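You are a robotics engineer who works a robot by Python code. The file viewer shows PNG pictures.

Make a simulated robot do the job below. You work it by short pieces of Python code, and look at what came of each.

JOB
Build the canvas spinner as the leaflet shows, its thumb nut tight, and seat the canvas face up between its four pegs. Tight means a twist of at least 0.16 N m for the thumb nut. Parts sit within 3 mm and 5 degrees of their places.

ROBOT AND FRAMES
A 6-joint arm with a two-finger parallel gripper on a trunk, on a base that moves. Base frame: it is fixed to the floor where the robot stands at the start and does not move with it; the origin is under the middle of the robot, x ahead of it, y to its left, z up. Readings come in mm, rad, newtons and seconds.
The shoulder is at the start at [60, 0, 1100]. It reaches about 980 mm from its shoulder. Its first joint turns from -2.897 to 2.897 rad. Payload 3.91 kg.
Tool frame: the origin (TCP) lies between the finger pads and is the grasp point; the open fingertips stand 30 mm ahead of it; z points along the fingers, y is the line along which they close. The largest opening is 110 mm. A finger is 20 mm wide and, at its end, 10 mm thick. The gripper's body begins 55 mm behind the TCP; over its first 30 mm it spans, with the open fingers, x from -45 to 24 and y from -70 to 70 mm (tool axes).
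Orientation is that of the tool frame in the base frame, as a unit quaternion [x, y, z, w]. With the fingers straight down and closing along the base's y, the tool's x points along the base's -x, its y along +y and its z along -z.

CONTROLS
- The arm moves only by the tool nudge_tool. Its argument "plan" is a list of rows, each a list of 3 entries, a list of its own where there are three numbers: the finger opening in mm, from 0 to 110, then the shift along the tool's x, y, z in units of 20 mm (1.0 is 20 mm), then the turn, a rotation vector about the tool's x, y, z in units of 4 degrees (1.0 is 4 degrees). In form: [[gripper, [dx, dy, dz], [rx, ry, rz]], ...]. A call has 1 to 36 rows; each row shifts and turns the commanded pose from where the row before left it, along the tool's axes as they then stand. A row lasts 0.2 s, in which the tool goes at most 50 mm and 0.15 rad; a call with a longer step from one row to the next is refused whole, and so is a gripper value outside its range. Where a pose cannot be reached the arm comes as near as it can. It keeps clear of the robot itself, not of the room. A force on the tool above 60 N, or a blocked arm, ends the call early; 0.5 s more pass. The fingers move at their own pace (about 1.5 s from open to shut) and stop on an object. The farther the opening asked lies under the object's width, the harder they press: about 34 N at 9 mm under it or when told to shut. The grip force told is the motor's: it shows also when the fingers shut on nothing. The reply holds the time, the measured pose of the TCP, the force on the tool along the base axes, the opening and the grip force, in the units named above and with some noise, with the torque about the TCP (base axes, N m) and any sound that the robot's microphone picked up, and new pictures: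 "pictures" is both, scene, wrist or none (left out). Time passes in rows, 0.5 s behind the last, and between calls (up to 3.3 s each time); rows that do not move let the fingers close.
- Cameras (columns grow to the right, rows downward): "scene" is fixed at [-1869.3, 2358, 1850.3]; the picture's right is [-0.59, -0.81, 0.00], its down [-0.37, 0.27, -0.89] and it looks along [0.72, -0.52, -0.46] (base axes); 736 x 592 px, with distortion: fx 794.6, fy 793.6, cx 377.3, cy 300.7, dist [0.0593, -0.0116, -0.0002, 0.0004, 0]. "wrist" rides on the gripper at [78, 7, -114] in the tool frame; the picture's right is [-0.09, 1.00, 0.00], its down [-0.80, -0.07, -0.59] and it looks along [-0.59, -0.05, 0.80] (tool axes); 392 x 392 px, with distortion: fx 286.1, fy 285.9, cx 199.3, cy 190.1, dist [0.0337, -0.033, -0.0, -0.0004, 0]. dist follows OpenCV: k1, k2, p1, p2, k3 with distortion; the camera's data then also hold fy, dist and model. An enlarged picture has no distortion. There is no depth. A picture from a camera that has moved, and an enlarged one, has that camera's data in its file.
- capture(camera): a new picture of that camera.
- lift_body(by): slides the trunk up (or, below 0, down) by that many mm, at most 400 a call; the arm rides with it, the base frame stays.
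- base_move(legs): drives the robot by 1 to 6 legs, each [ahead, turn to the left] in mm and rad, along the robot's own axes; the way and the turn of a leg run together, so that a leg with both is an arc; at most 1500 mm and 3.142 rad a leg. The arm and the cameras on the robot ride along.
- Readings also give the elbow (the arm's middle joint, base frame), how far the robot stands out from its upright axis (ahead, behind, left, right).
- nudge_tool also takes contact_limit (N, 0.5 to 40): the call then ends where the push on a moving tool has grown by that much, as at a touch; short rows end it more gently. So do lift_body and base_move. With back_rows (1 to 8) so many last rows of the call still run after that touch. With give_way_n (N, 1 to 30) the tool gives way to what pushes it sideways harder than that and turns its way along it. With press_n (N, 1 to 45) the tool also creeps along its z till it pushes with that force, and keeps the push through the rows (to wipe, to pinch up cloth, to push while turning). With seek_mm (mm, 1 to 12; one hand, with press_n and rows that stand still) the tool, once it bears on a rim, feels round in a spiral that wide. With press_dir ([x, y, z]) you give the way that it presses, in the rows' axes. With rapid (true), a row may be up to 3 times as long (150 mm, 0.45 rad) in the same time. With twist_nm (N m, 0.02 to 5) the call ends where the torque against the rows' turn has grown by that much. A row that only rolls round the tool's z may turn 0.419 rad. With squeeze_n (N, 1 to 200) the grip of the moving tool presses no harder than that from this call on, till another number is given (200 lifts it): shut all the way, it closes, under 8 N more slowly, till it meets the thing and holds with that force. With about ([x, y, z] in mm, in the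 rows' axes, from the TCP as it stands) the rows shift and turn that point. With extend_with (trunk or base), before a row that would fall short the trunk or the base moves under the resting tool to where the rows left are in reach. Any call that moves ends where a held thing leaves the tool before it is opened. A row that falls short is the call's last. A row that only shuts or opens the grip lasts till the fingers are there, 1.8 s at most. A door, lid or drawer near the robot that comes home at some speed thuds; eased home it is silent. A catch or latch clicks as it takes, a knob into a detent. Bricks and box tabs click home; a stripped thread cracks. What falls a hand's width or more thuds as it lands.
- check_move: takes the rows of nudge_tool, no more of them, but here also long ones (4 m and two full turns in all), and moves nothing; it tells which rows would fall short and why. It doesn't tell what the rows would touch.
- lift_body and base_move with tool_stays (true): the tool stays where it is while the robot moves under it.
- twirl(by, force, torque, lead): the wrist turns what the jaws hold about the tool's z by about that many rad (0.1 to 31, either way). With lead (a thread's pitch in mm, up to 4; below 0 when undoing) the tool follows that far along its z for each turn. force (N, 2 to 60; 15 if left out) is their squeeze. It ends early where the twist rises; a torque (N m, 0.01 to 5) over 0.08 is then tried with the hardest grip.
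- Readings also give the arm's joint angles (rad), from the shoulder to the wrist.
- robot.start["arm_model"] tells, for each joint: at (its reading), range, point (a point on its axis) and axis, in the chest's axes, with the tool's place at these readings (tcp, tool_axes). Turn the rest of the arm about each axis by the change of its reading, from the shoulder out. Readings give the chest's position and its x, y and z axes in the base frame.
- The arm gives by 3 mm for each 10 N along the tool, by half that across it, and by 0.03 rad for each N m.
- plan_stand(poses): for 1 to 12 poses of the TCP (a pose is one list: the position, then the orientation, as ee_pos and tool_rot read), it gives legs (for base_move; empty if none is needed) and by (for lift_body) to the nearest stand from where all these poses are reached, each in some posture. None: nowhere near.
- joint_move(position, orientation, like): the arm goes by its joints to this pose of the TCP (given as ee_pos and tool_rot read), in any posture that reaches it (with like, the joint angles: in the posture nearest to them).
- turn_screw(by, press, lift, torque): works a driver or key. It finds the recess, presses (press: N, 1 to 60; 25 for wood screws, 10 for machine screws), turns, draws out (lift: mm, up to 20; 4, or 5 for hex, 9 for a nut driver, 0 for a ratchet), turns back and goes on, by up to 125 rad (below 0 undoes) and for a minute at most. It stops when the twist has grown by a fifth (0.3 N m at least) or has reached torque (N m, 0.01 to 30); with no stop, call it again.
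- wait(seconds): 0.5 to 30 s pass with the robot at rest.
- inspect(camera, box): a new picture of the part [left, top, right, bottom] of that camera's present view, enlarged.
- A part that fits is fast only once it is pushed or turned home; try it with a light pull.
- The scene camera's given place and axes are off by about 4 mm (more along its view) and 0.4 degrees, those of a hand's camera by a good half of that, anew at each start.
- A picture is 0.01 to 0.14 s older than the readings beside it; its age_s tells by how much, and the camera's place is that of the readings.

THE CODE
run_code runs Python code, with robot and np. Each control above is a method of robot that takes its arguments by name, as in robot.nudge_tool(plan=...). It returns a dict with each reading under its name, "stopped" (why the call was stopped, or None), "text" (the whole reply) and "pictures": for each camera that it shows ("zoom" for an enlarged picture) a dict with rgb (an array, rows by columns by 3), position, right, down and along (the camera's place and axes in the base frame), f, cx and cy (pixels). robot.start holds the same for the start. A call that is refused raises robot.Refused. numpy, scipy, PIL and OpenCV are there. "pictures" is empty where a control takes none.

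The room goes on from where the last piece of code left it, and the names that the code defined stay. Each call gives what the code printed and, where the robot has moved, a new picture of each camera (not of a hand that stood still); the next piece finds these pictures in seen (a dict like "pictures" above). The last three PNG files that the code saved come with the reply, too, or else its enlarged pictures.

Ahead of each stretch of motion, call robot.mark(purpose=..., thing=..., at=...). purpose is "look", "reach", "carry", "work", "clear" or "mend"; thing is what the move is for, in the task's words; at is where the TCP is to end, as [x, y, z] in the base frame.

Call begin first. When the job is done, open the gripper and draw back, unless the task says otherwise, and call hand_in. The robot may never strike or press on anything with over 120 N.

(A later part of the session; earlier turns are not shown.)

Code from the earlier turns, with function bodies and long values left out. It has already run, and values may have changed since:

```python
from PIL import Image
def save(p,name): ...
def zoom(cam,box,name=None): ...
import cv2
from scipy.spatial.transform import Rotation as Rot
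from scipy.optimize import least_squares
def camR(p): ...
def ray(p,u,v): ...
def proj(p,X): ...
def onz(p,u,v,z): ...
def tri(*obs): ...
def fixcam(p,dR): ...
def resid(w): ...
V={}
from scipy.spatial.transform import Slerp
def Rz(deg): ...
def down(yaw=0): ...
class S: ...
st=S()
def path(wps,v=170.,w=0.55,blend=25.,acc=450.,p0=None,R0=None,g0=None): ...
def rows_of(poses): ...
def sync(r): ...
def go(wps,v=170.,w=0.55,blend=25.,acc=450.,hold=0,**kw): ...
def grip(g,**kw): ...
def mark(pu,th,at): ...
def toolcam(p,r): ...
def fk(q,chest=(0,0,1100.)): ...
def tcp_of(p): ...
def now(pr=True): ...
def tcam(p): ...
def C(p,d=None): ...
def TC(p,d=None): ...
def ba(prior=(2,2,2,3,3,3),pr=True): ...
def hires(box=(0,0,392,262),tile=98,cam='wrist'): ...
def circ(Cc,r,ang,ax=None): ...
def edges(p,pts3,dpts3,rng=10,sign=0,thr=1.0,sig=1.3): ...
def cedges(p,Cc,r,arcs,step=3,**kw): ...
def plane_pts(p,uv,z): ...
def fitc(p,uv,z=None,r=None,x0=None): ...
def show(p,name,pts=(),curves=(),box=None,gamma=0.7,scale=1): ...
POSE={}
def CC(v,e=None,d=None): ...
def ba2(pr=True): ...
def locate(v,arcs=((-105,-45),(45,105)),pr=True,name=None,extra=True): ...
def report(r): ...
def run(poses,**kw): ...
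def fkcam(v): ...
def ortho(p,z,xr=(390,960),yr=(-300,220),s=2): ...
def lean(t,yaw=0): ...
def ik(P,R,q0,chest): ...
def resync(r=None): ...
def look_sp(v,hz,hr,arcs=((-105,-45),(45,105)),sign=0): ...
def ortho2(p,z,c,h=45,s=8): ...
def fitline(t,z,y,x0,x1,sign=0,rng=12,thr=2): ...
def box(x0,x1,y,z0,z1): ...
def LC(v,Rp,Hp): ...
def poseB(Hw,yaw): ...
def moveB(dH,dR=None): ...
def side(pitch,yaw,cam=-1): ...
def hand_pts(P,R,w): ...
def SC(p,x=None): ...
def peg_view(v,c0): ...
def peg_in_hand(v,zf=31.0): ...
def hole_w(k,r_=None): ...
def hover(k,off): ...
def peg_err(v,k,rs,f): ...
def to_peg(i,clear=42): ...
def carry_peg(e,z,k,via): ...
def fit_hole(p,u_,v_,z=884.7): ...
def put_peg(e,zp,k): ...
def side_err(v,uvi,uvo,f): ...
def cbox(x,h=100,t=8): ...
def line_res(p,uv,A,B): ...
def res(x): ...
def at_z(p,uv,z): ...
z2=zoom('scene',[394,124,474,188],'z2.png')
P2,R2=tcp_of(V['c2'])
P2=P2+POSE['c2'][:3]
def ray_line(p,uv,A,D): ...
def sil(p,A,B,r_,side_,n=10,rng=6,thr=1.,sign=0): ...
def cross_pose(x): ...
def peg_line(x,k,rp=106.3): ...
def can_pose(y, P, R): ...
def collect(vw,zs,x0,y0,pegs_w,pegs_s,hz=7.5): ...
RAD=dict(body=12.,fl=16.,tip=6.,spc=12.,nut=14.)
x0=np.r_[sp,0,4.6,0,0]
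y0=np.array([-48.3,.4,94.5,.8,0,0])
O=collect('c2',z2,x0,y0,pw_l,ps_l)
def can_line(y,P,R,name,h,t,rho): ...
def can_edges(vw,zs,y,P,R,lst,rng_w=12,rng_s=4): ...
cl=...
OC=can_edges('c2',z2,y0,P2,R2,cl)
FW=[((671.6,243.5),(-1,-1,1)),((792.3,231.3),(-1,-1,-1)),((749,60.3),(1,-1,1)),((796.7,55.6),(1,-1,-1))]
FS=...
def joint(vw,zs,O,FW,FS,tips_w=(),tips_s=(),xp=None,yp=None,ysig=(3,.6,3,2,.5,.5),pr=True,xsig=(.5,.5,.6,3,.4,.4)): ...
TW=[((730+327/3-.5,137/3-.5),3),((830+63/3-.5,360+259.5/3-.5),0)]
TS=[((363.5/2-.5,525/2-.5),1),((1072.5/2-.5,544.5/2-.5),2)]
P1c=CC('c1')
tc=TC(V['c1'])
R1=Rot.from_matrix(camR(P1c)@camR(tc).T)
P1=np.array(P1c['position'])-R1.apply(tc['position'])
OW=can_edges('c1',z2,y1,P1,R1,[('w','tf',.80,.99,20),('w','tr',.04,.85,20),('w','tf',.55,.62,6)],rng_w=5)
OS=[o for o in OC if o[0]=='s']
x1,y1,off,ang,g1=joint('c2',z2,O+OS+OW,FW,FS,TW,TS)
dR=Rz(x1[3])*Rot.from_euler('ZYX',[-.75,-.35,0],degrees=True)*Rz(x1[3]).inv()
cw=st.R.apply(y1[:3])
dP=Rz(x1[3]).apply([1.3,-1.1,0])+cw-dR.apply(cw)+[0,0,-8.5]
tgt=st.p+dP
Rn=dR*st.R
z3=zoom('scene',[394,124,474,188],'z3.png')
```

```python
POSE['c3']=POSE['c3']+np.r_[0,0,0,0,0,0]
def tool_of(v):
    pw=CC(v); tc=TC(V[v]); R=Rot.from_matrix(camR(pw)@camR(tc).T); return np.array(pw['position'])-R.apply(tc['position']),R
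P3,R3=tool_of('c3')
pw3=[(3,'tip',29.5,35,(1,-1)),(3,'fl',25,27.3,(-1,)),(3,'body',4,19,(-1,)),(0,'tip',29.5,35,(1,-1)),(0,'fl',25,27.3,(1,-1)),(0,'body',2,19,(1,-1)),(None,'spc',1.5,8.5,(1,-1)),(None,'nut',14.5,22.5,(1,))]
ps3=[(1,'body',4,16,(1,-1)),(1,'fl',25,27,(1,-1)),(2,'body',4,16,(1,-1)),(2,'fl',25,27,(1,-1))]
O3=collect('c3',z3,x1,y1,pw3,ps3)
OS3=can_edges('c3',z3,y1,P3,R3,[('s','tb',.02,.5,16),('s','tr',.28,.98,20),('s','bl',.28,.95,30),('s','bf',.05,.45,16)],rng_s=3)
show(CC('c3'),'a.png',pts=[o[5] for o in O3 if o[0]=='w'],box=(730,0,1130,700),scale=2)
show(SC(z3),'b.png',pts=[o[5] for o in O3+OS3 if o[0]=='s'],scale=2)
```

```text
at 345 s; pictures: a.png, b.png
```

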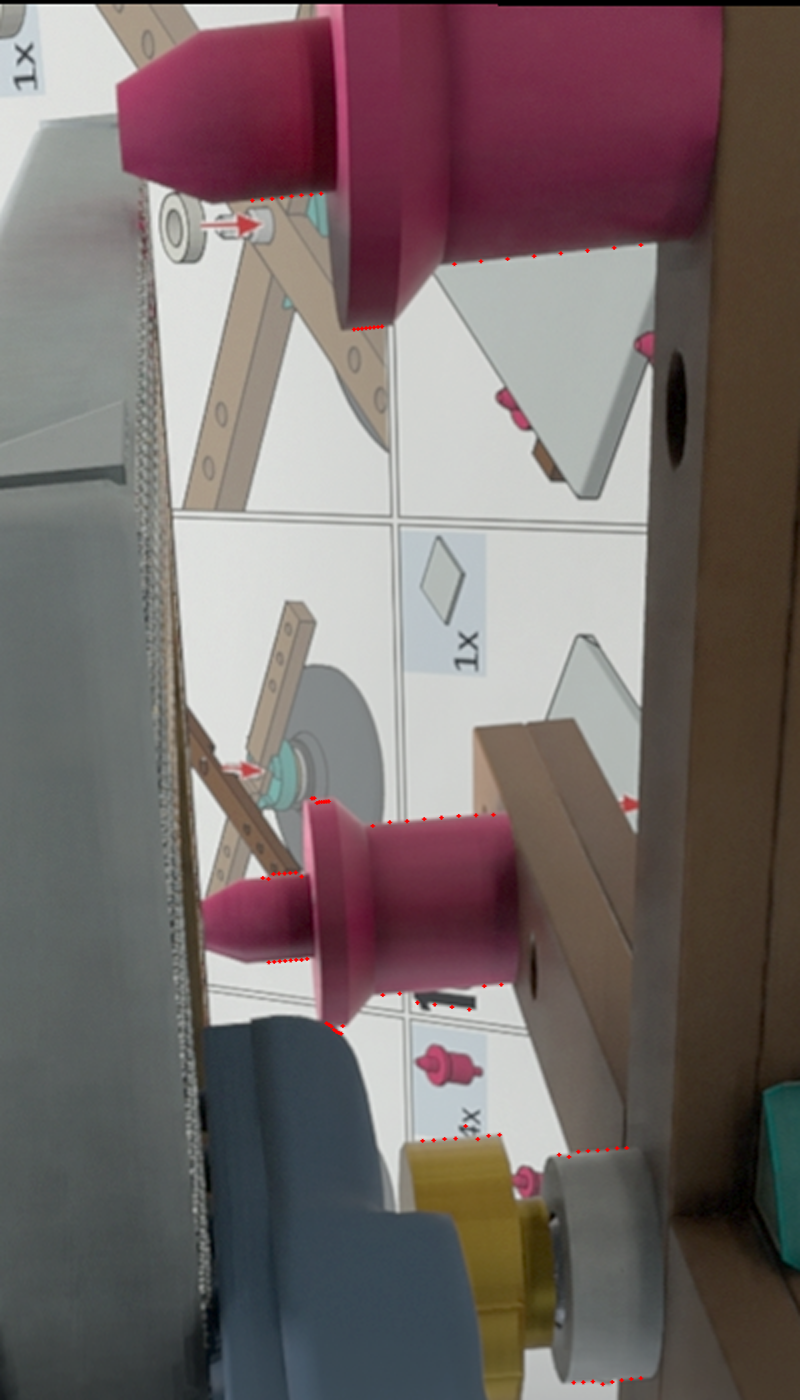

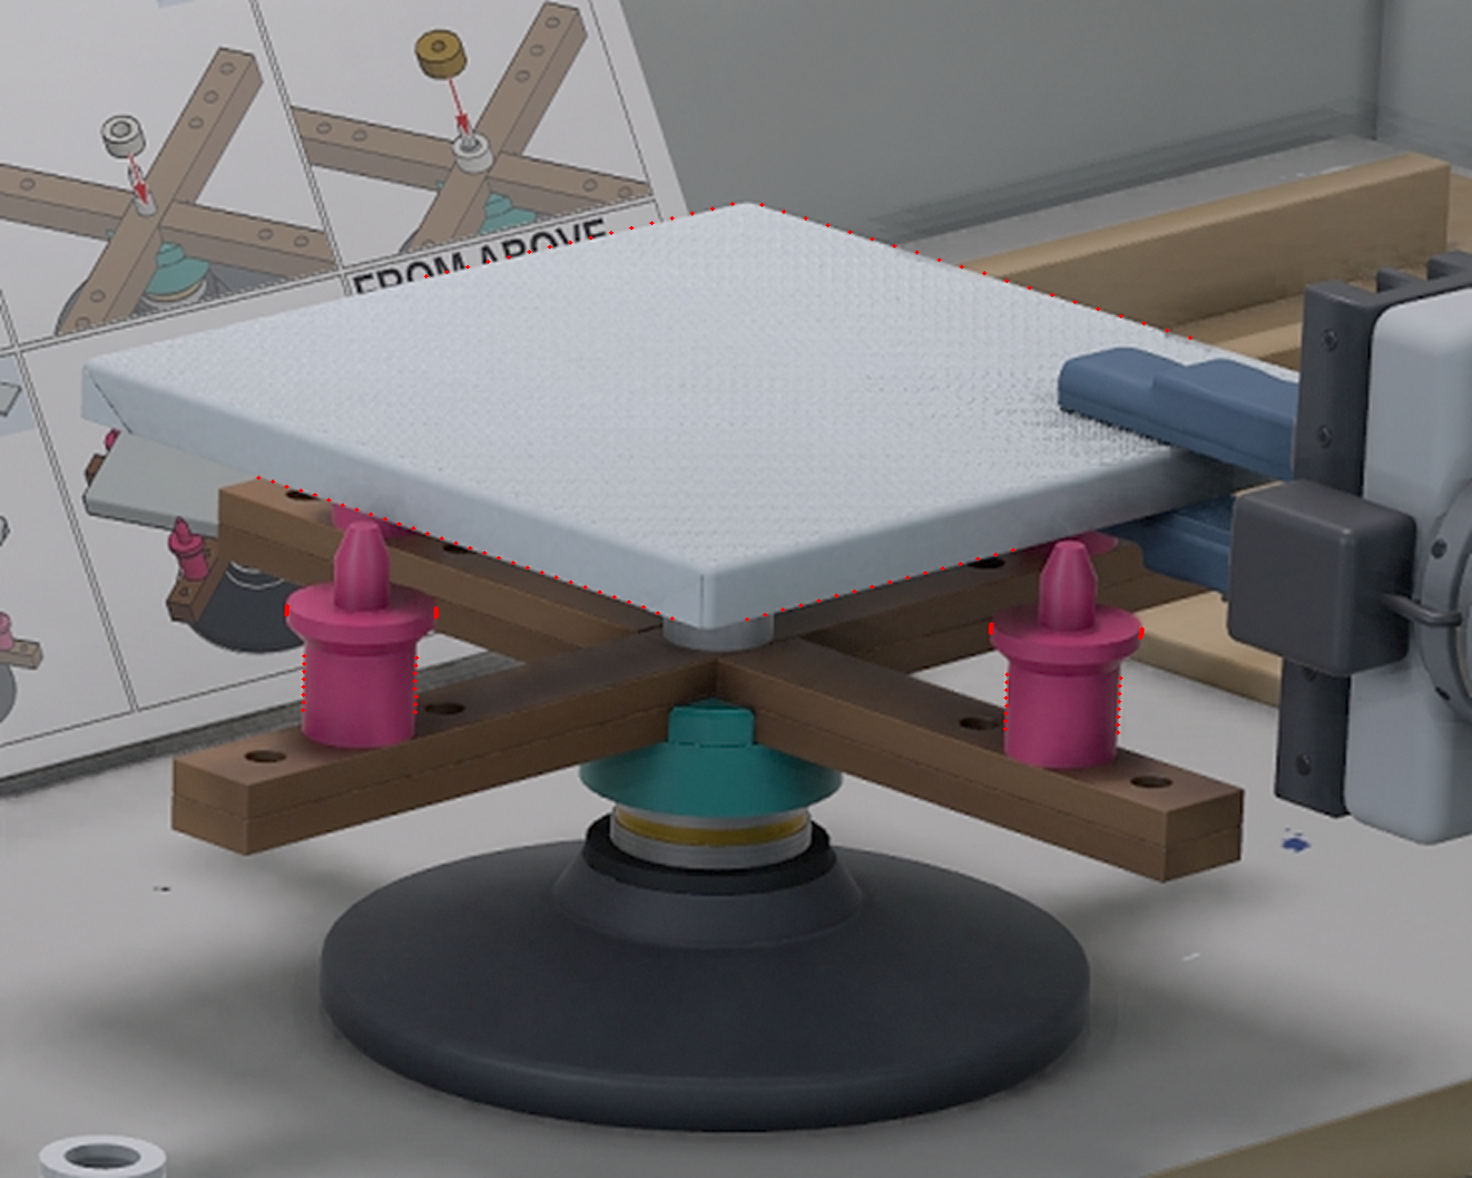

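```python
h2=lambda x,y:((x+.5)/2-.5,(y+.5)/2-.5)
FS3=[(h2(703.3,574),(-1,1,1)),(h2(701.3,626),(-1,1,-1)),(h2(82.5,415),(1,1,-1)),(h2(83.5,366),(1,1,1))]
TW3=[((730+120.5/2-.25,127.5/2-.25),3)]
O3b=[o for o in O3 if not(o[0]=='w' and o[2]==0 and o[3]=='fl')]
x3,y3,off,ang,g3=joint('c3',z3,O3b+OS3+[o for o in OW if len(o[5])],FW,FS3,TW3,TS,xp=x1,yp=y1,ysig=(1,.5,1,1,.3,.3),xsig=(.3,.3,.4,.2,.2,.2))
```

```text
cross [520.469 359.733   0.037   4.301  -0.085  -0.144] 
canvas in tool [-48.768   1.04   91.515   1.131   0.23   -0.144] 
pose corr [-0.076  0.558 -0.053 -1.218 -0.079  0.613] scene shift [ 0.269 -0.04 ] 
geom [ 99.579   7.502   3.726   0.429   1.585 106.121] [11.922 15.894  5.936 11.973 14.424] cost 54.44765130193837
TCP [431.278 305.926 935.934] canvas centre [520.098 359.454 935.462] 
OFFSET in cross (fwd,left,up) [-0.27  -0.335 50.426] yaw,pitch,roll [-0.147  0.102  0.121]
sd [0.397 0.191 0.167]
at 345 s; pictures: none, as the robot has not moved
```

```python
tgt=st.p+Rz(4.4).apply([.25,.25,0])+[0,0,-15.2]
mark('carry','canvas',tgt)
r=go([(tgt,None,0)],v=10,w=.1,acc=40,hold=4,contact_limit=3.0)
V['c4']=hires(); fkcam('c4'); show(V['c4'],'c4.png',box=(560,0,1500,880))
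z4=zoom('scene',[394,124,474,188],'z4.png')
```

```text
t 347.4 stop: None | ee [429.6, 304.4, 919.7] fk [431.091 304.528 919.959] fk-cmd [ 0.908 -1.169 -0.774] rot [ 0.293 -0.14  -0.12 ] | F [0.4, -0.3, -0.5] T [-0.1, 0.06, 0.01] | w 13.0 gf 33.9 | chest 960.5 225.0
    {'mean force': [-0.26, -0.15, -0.6]}
at 347 s; pictures: scene, wrist, c4.png, z4.png
```

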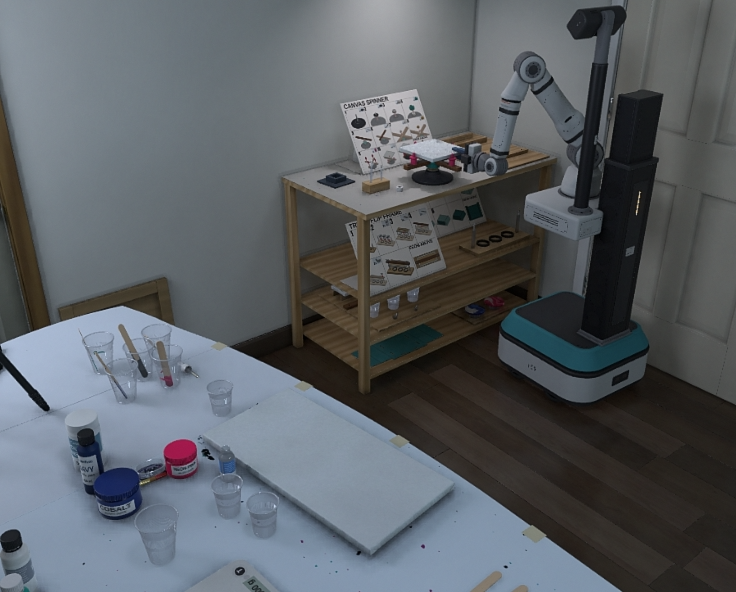

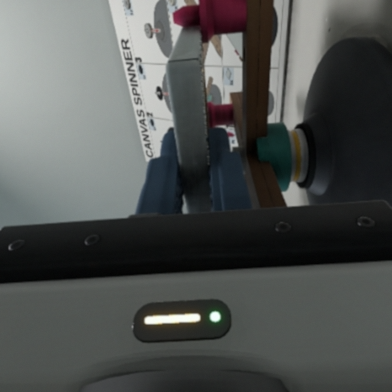

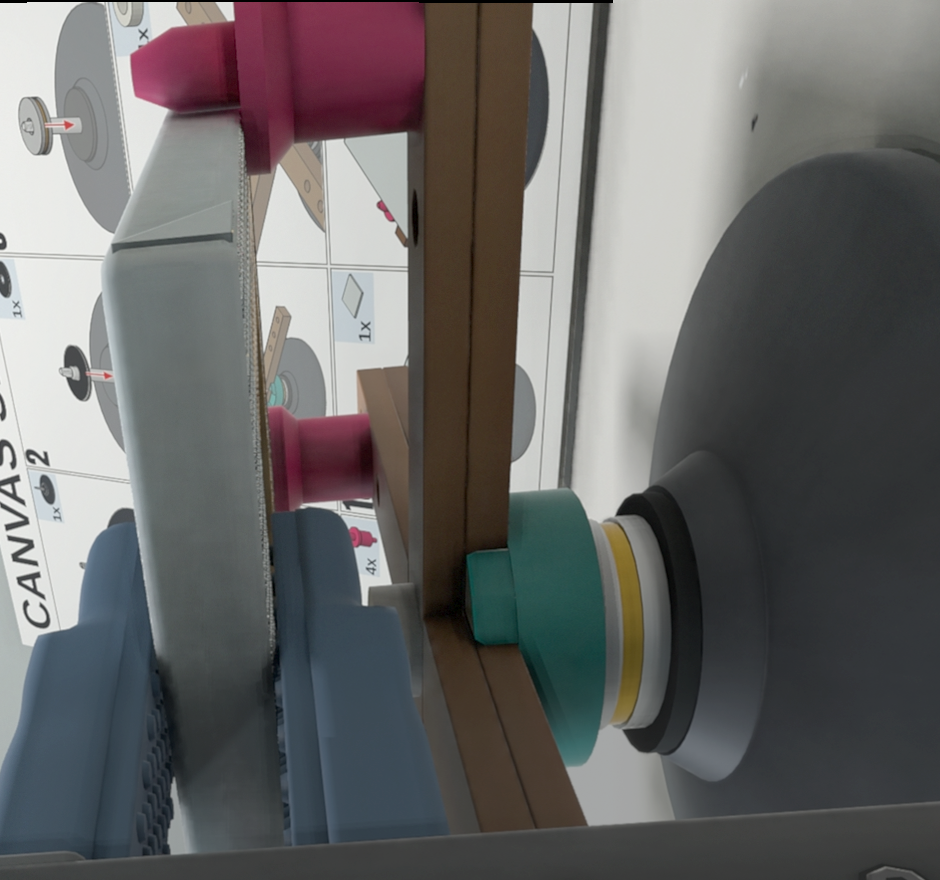

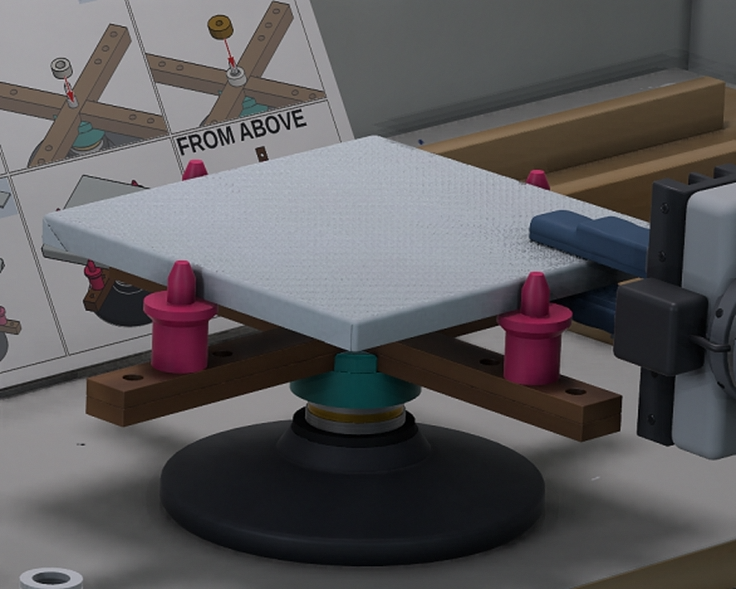

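```python
zb=st.R.apply([0,0,1.]); 
for a,b in [(62,[-25,0,60]),(62,[-15,15,70]),(58,[-10,0,50])]:
    w1=st.p-zb*a; w2=w1+np.array(b,float)
    ps=path([(st.p-zb*45,None,30),(w1,None,36),(w2,None,70)],v=110,blend=12,acc=300,g0=30)
    print(w2,len(ps),robot.check_move(plan=rows_of(ps))['text'])
    print(ik(w2,st.R,st.last['joint angles'],(0,0,st.chest)) if False else '')
print(st.last['joint angles'])
```

```text
[343.272 302.398 980.354] 8 every row is in reach

[353.272 317.398 990.354] 8 every row is in reach

[362.267 302.611 970.379] 7 every row is in reach

[-1.056, 0.562, 0.0, 2.429, 1.009, -1.499, -1.693]
at 347 s; pictures: scene, wrist
```

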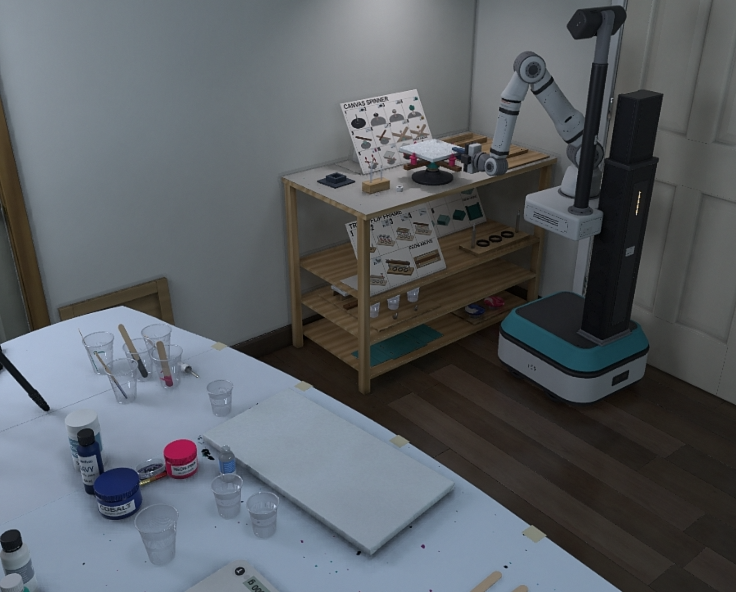

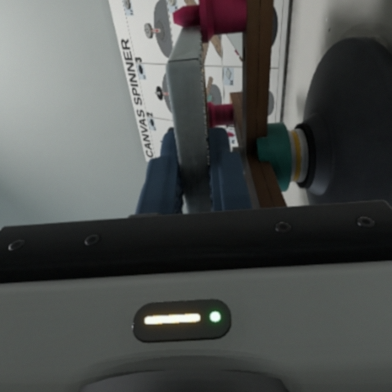

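```python
w1=st.p-zb*62; w2=w1+np.array([-28,0,60.])
for w in (w1,w2): print(ik(w,st.R,st.last['joint angles'],st.chest))
mark('clear','canvas',w2)
r=grip(32)
print(r['gripper opening'] if 'gripper opening' in r else list(r.keys()))
if r['stopped'] is None:
    r=go([(st.p-zb*45,None,32),(w1,None,38),(w2,None,70)],v=100,blend=12,acc=250,hold=2)
V['c5']=hires(); fkcam('c5'); show(V['c5'],'c5.png')
z5=zoom('scene',[394,124,474,188],'z5.png')
```

```text
(array([-1.229,  0.538,  0.   ,  2.51 ,  1.177, -1.541, -1.656]), 0.0)
(array([-1.317,  0.333,  0.   ,  2.539,  1.273, -1.496, -1.828]), 0.0)
t 348.2 stop: None | ee [429.7, 304.5, 919.4] fk [431.051 304.458 919.063] fk-cmd [ 0.868 -1.239 -1.67 ] rot [ 0.193 -0.084 -0.12 ] | F [-0.6, -0.3, -0.5] T [-0.02, 0.0, 0.01] | w 32.3 gf 0.1 | chest 960.5 225.0
    {'mean force': [-0.09, 0.01, 0.01]}
['stopped', 'text', 't', 'ee_pos', 'tool_rot', 'contact_force', 'mean force', 'wrist_torque', 'width', 'grasp_force', 'joint angles', 'elbow', "joints allow a turn about the tool's z of", 'trunk travel left (down, up)', 'robot x, y, heading', 'stands out', 'chest position', 'chest axes', 'pictures']
t 350.8 stop: None | ee [340.1, 301.9, 980.0] fk [340.296 301.215 979.819] fk-cmd [ 0.024 -1.183 -0.535] rot [-0.008  0.234  0.043] | F [-0.6, 0.1, 0.3] T [0.01, 0.01, -0.03] | w 73.0 gf 0.1 | chest 960.5 225.0
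    {'mean force': [-0.2, -0.1, 0.36]}
at 351 s; pictures: scene, wrist, c5.png, z5.png
```

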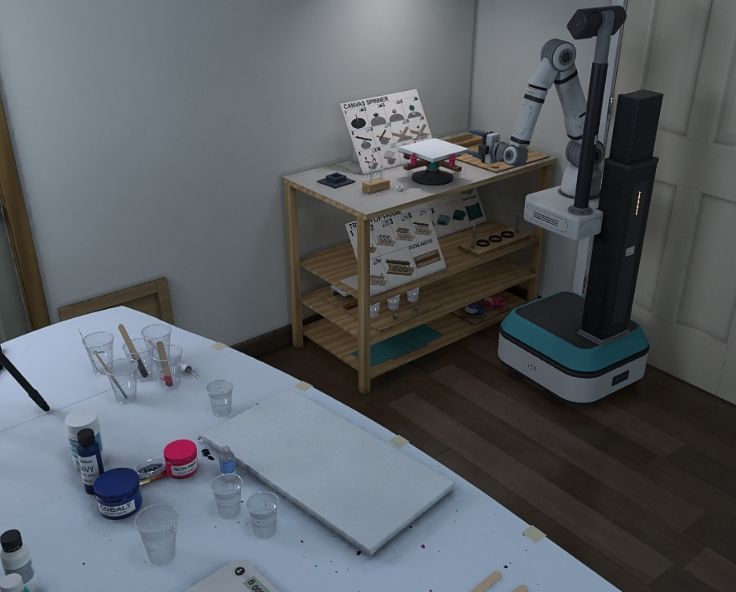

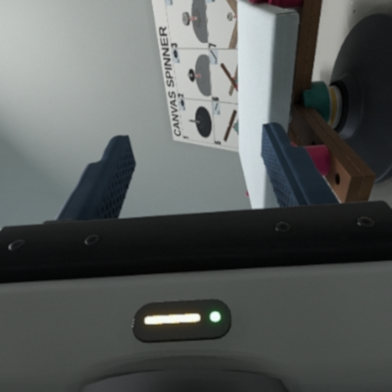

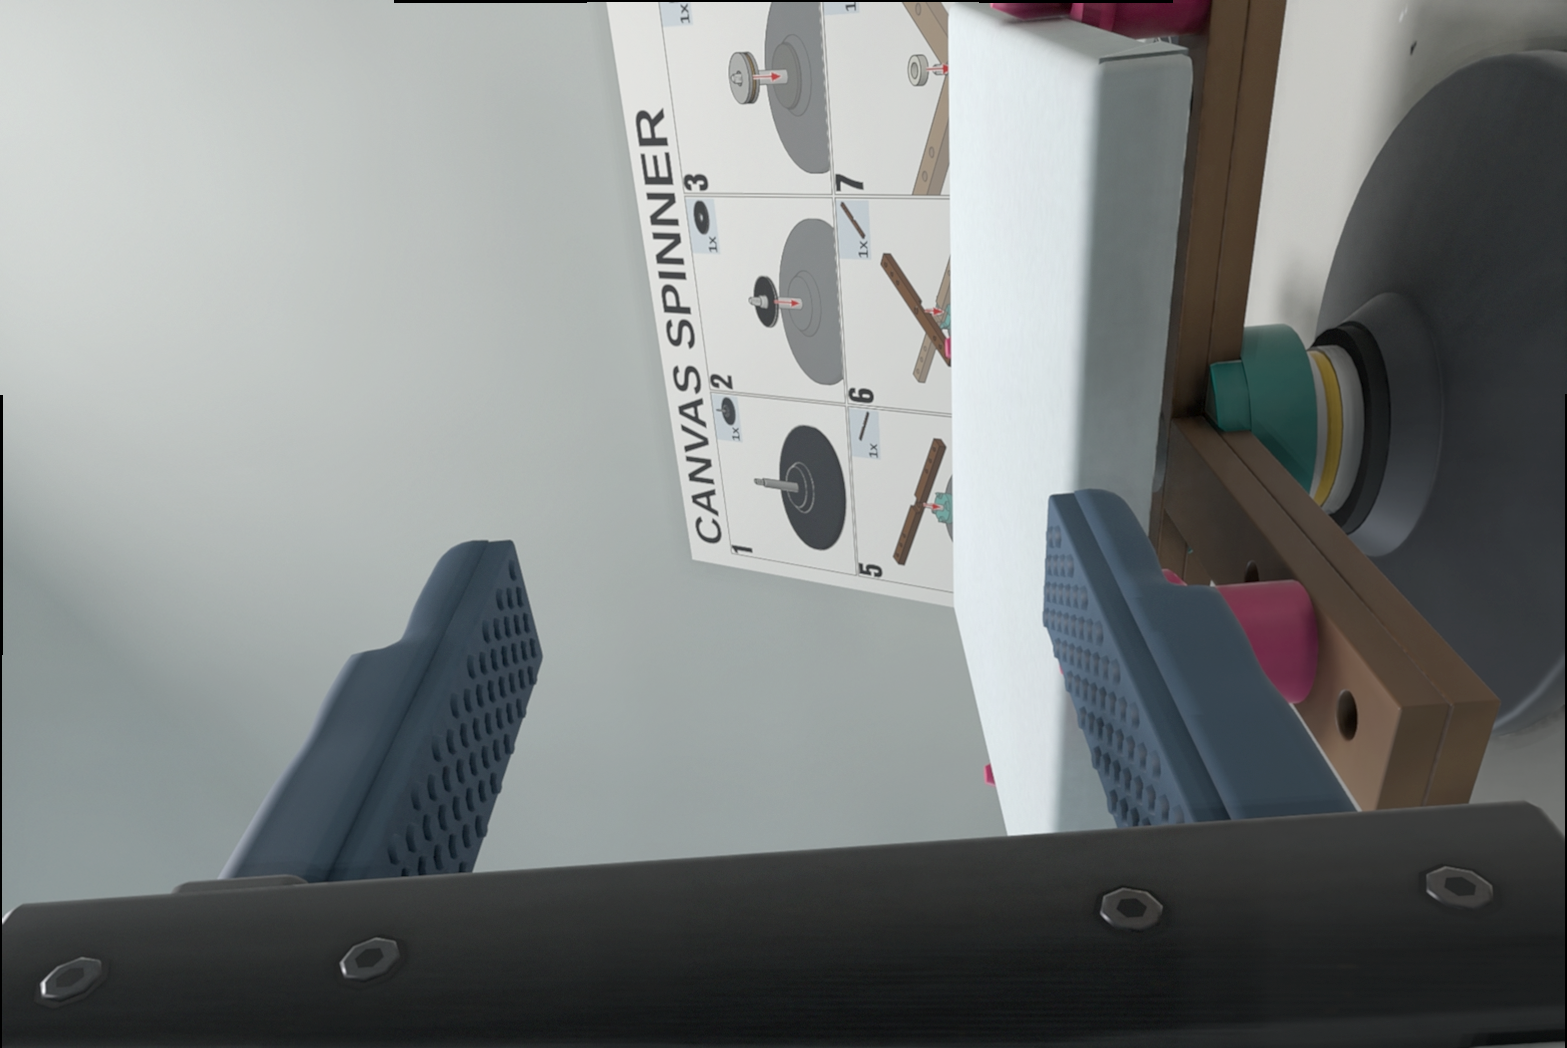

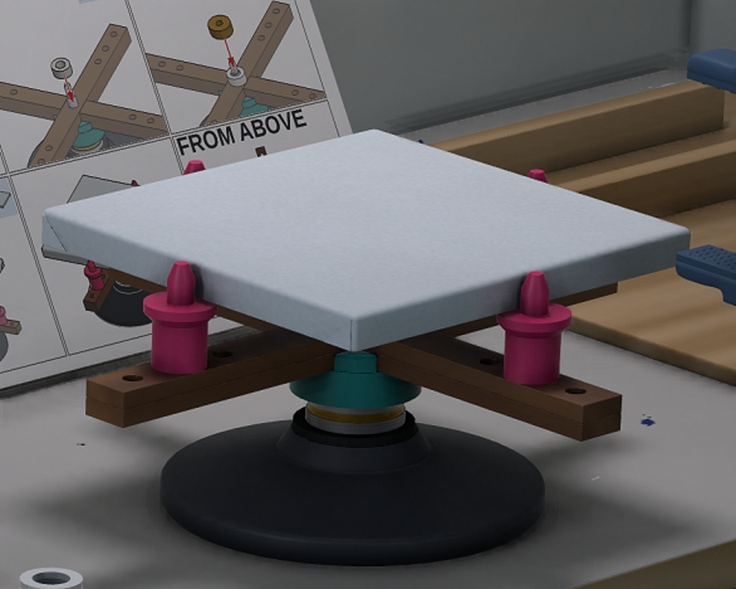

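```python
show(SC(z5),'a.png',scale=2,gamma=.8)
a=robot.start['pictures']['scene']['rgb']; b=robot.capture(camera='scene')['pictures']['scene']['rgb']
box=(275,80,580,400)
im=np.hstack([cv2.resize(x[box[1]:box[3],box[0]:box[2]],None,fx=2.5,fy=2.5,interpolation=cv2.INTER_CUBIC) for x in(a,b)])
Image.fromarray((255*(im/255.)**.75).astype(np.uint8)).save('b.png')
# bottom edges of the canvas, before and after letting go
xx=x3.copy(); cx_,Rx_=cross_pose(xx)
B_=Rot.from_matrix(np.array([[0,0,1],[-1,0,0],[0,-1,0]],float).T)
Rt=Rx_*B_.inv(); Pt=cx_+[0,0,35.5]; yz=np.zeros(6)
for nm,zs in(('held',z4),('free',z5)):
    E=can_edges('c5',zs,yz,Pt,Rt,[('s','bl',.62,.95,14),('s','bl',.12,.36,10),('s','bf',.05,.36,14),('s','bf',.62,.92,12),('s','tb',.03,.35,12),('s','tr',.62,.97,12)],rng_s=8)
    for o in E:
        if len(o[5]):
            A,B=can_line(yz,Pt,Rt,o[3],99.6,7.5,3.7); d=ray_line(SC(zs),o[5],A,(B-A)/np.linalg.norm(B-A))*o[4]-3.7; print(nm,o[3],len(d),np.median(d).round(2),d.std().round(2))
show(SC(z5),'c.png',scale=2,gamma=.8,pts=[o[5] for o in E],curves=cbox(np.r_[Pt,xx[3],0,0],99.6,7.5))
```

```text
held bl 14 0.29 0.13
held bl 10 -0.03 1.03
held bf 14 0.96 0.11
held bf 12 1.61 0.89
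held tb 12 -1.63 0.14
held tr 12 -1.11 0.13
free bl 14 0.39 0.07
free bl 10 0.29 0.93
free bf 14 0.8 0.07
free bf 12 1.24 0.17
free tb 12 0.8 0.09
free tr 12 1.46 0.06
at 351 s; pictures: a.png, b.png, c.png
```

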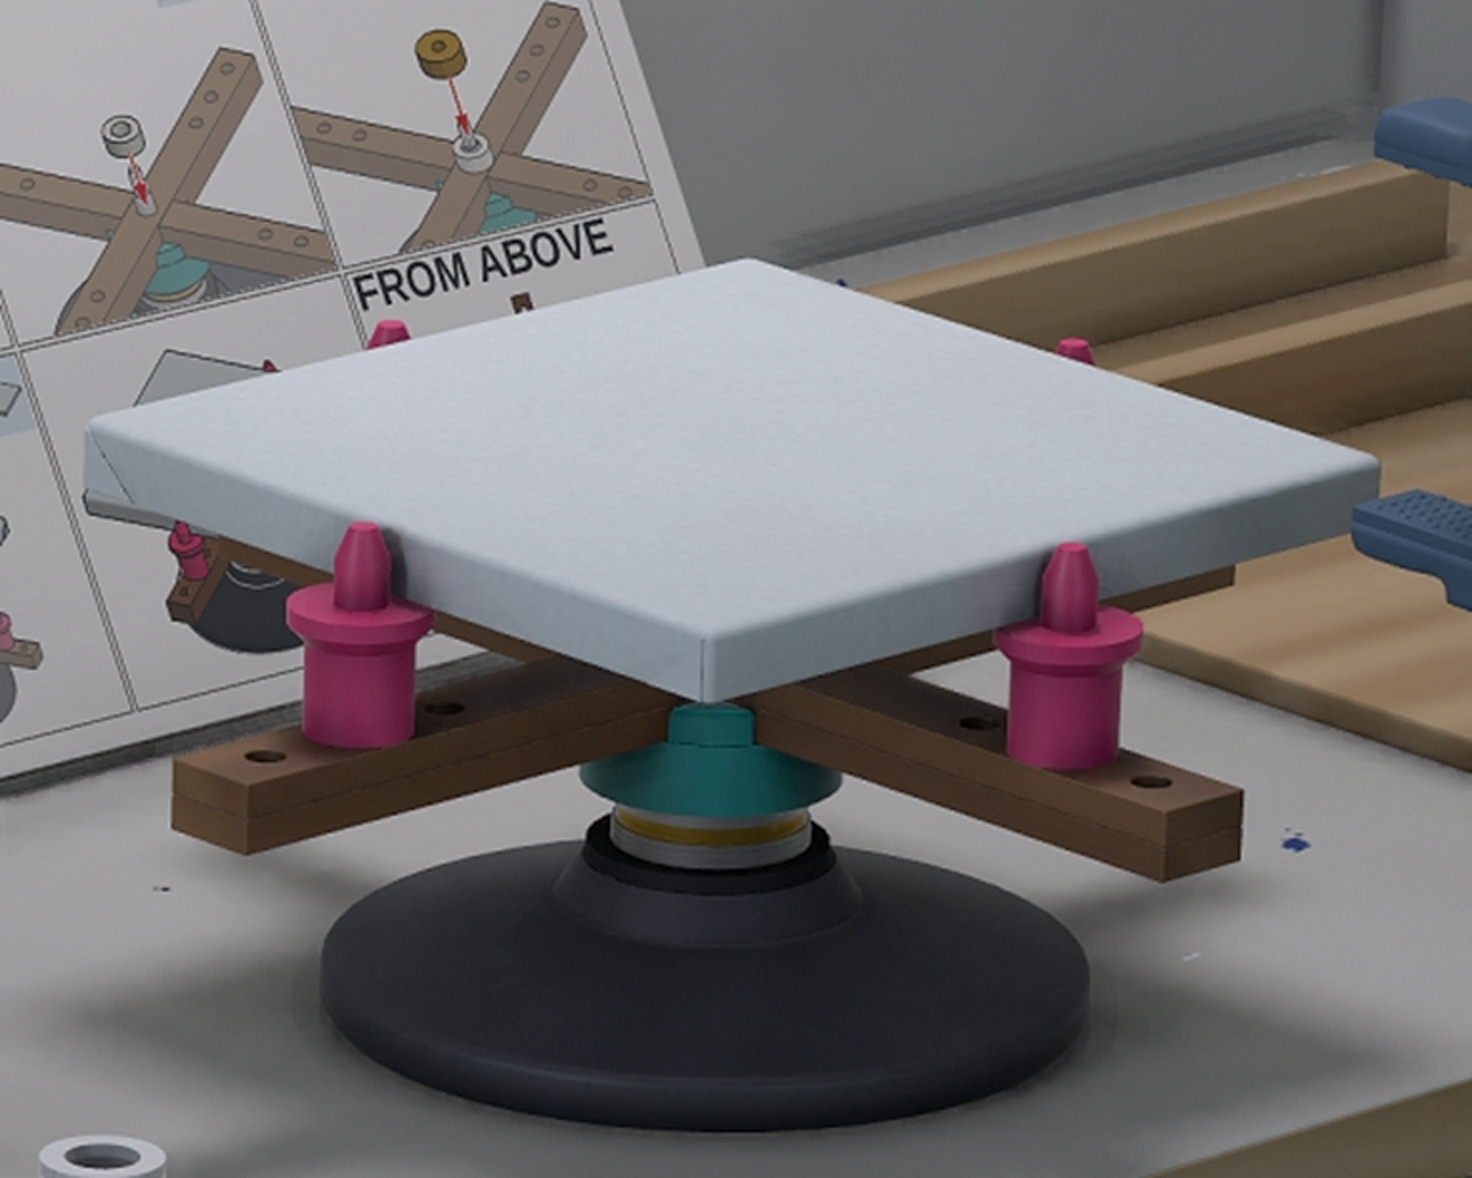

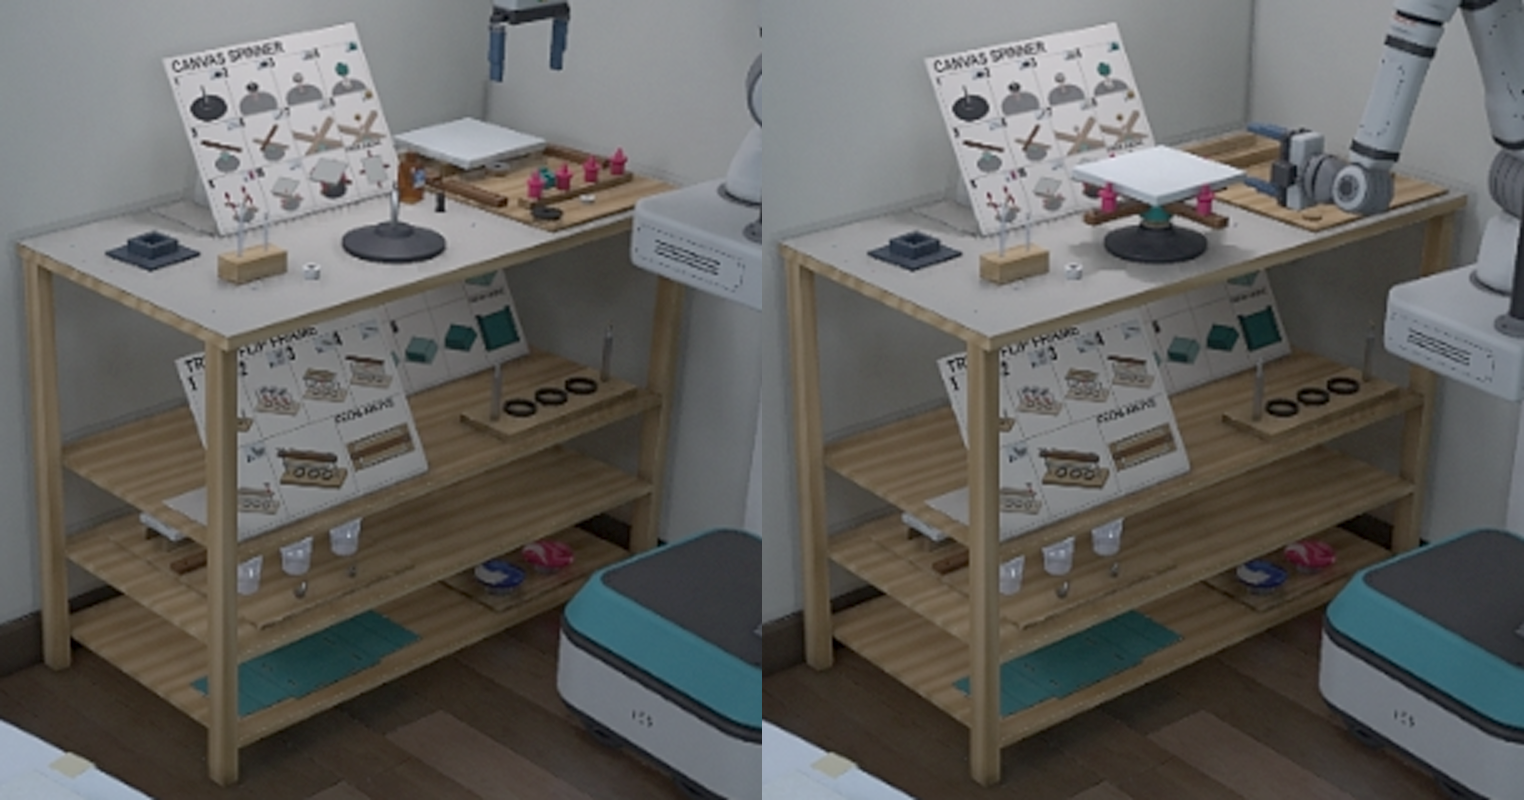

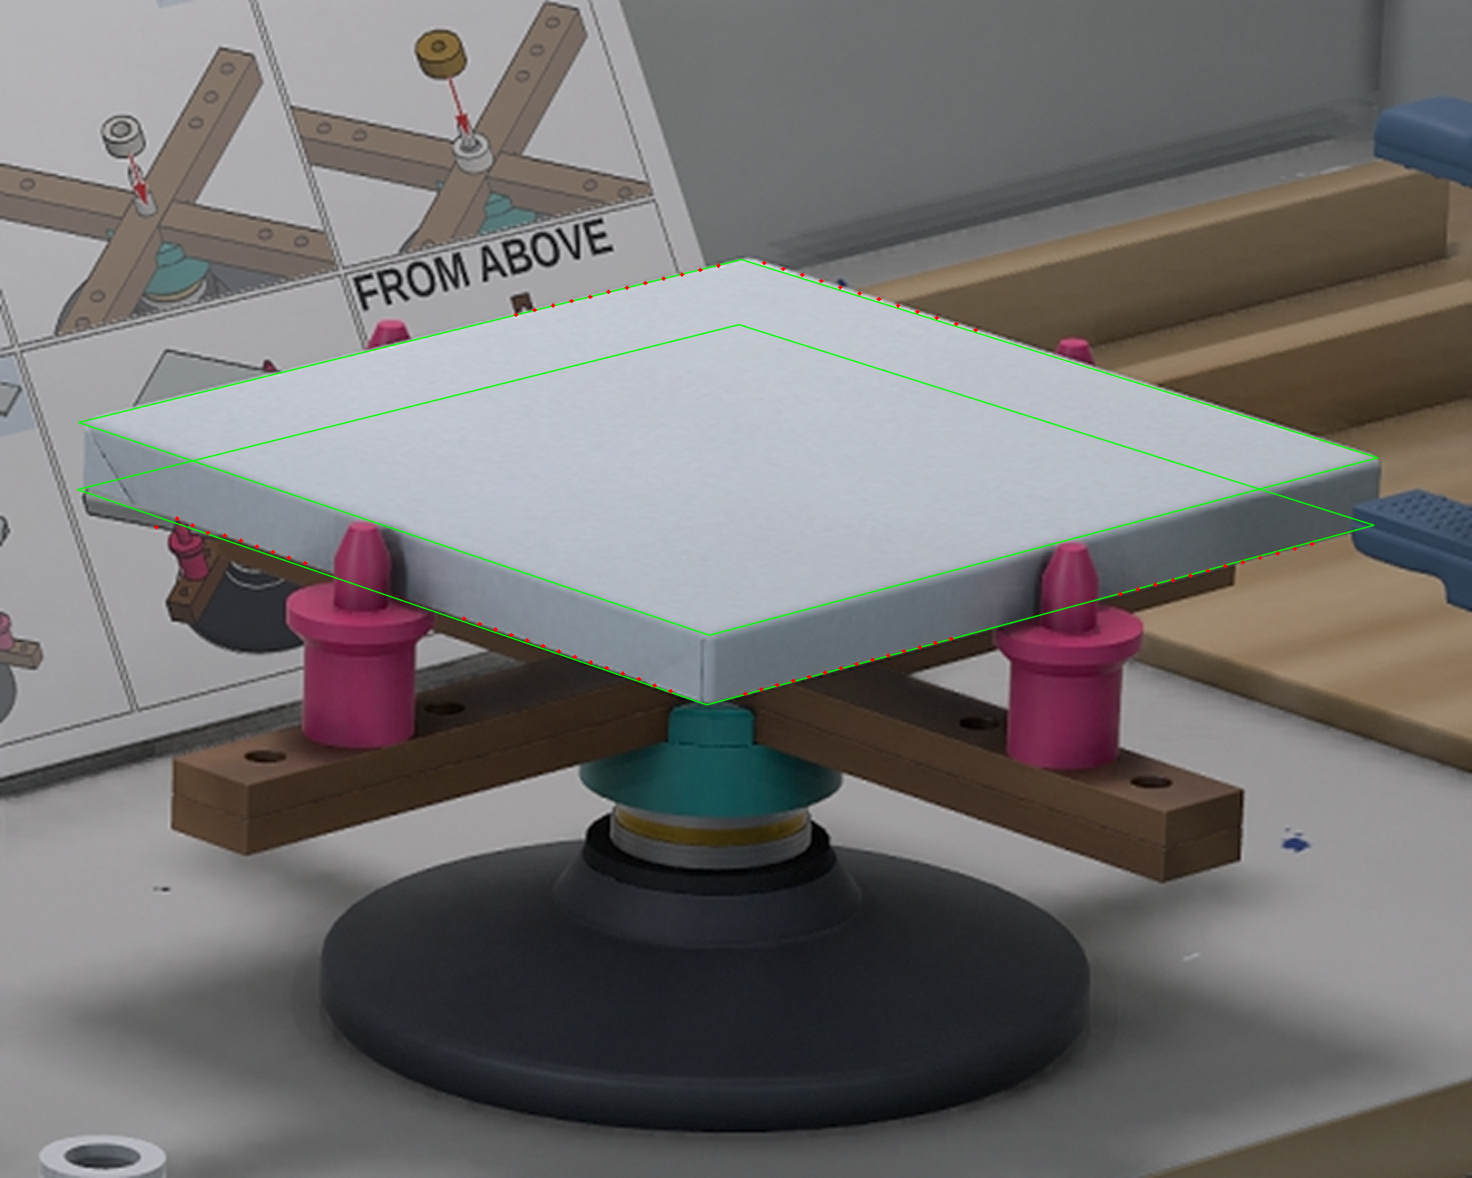

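Request:
hand_in()

```text
Handed in.
```

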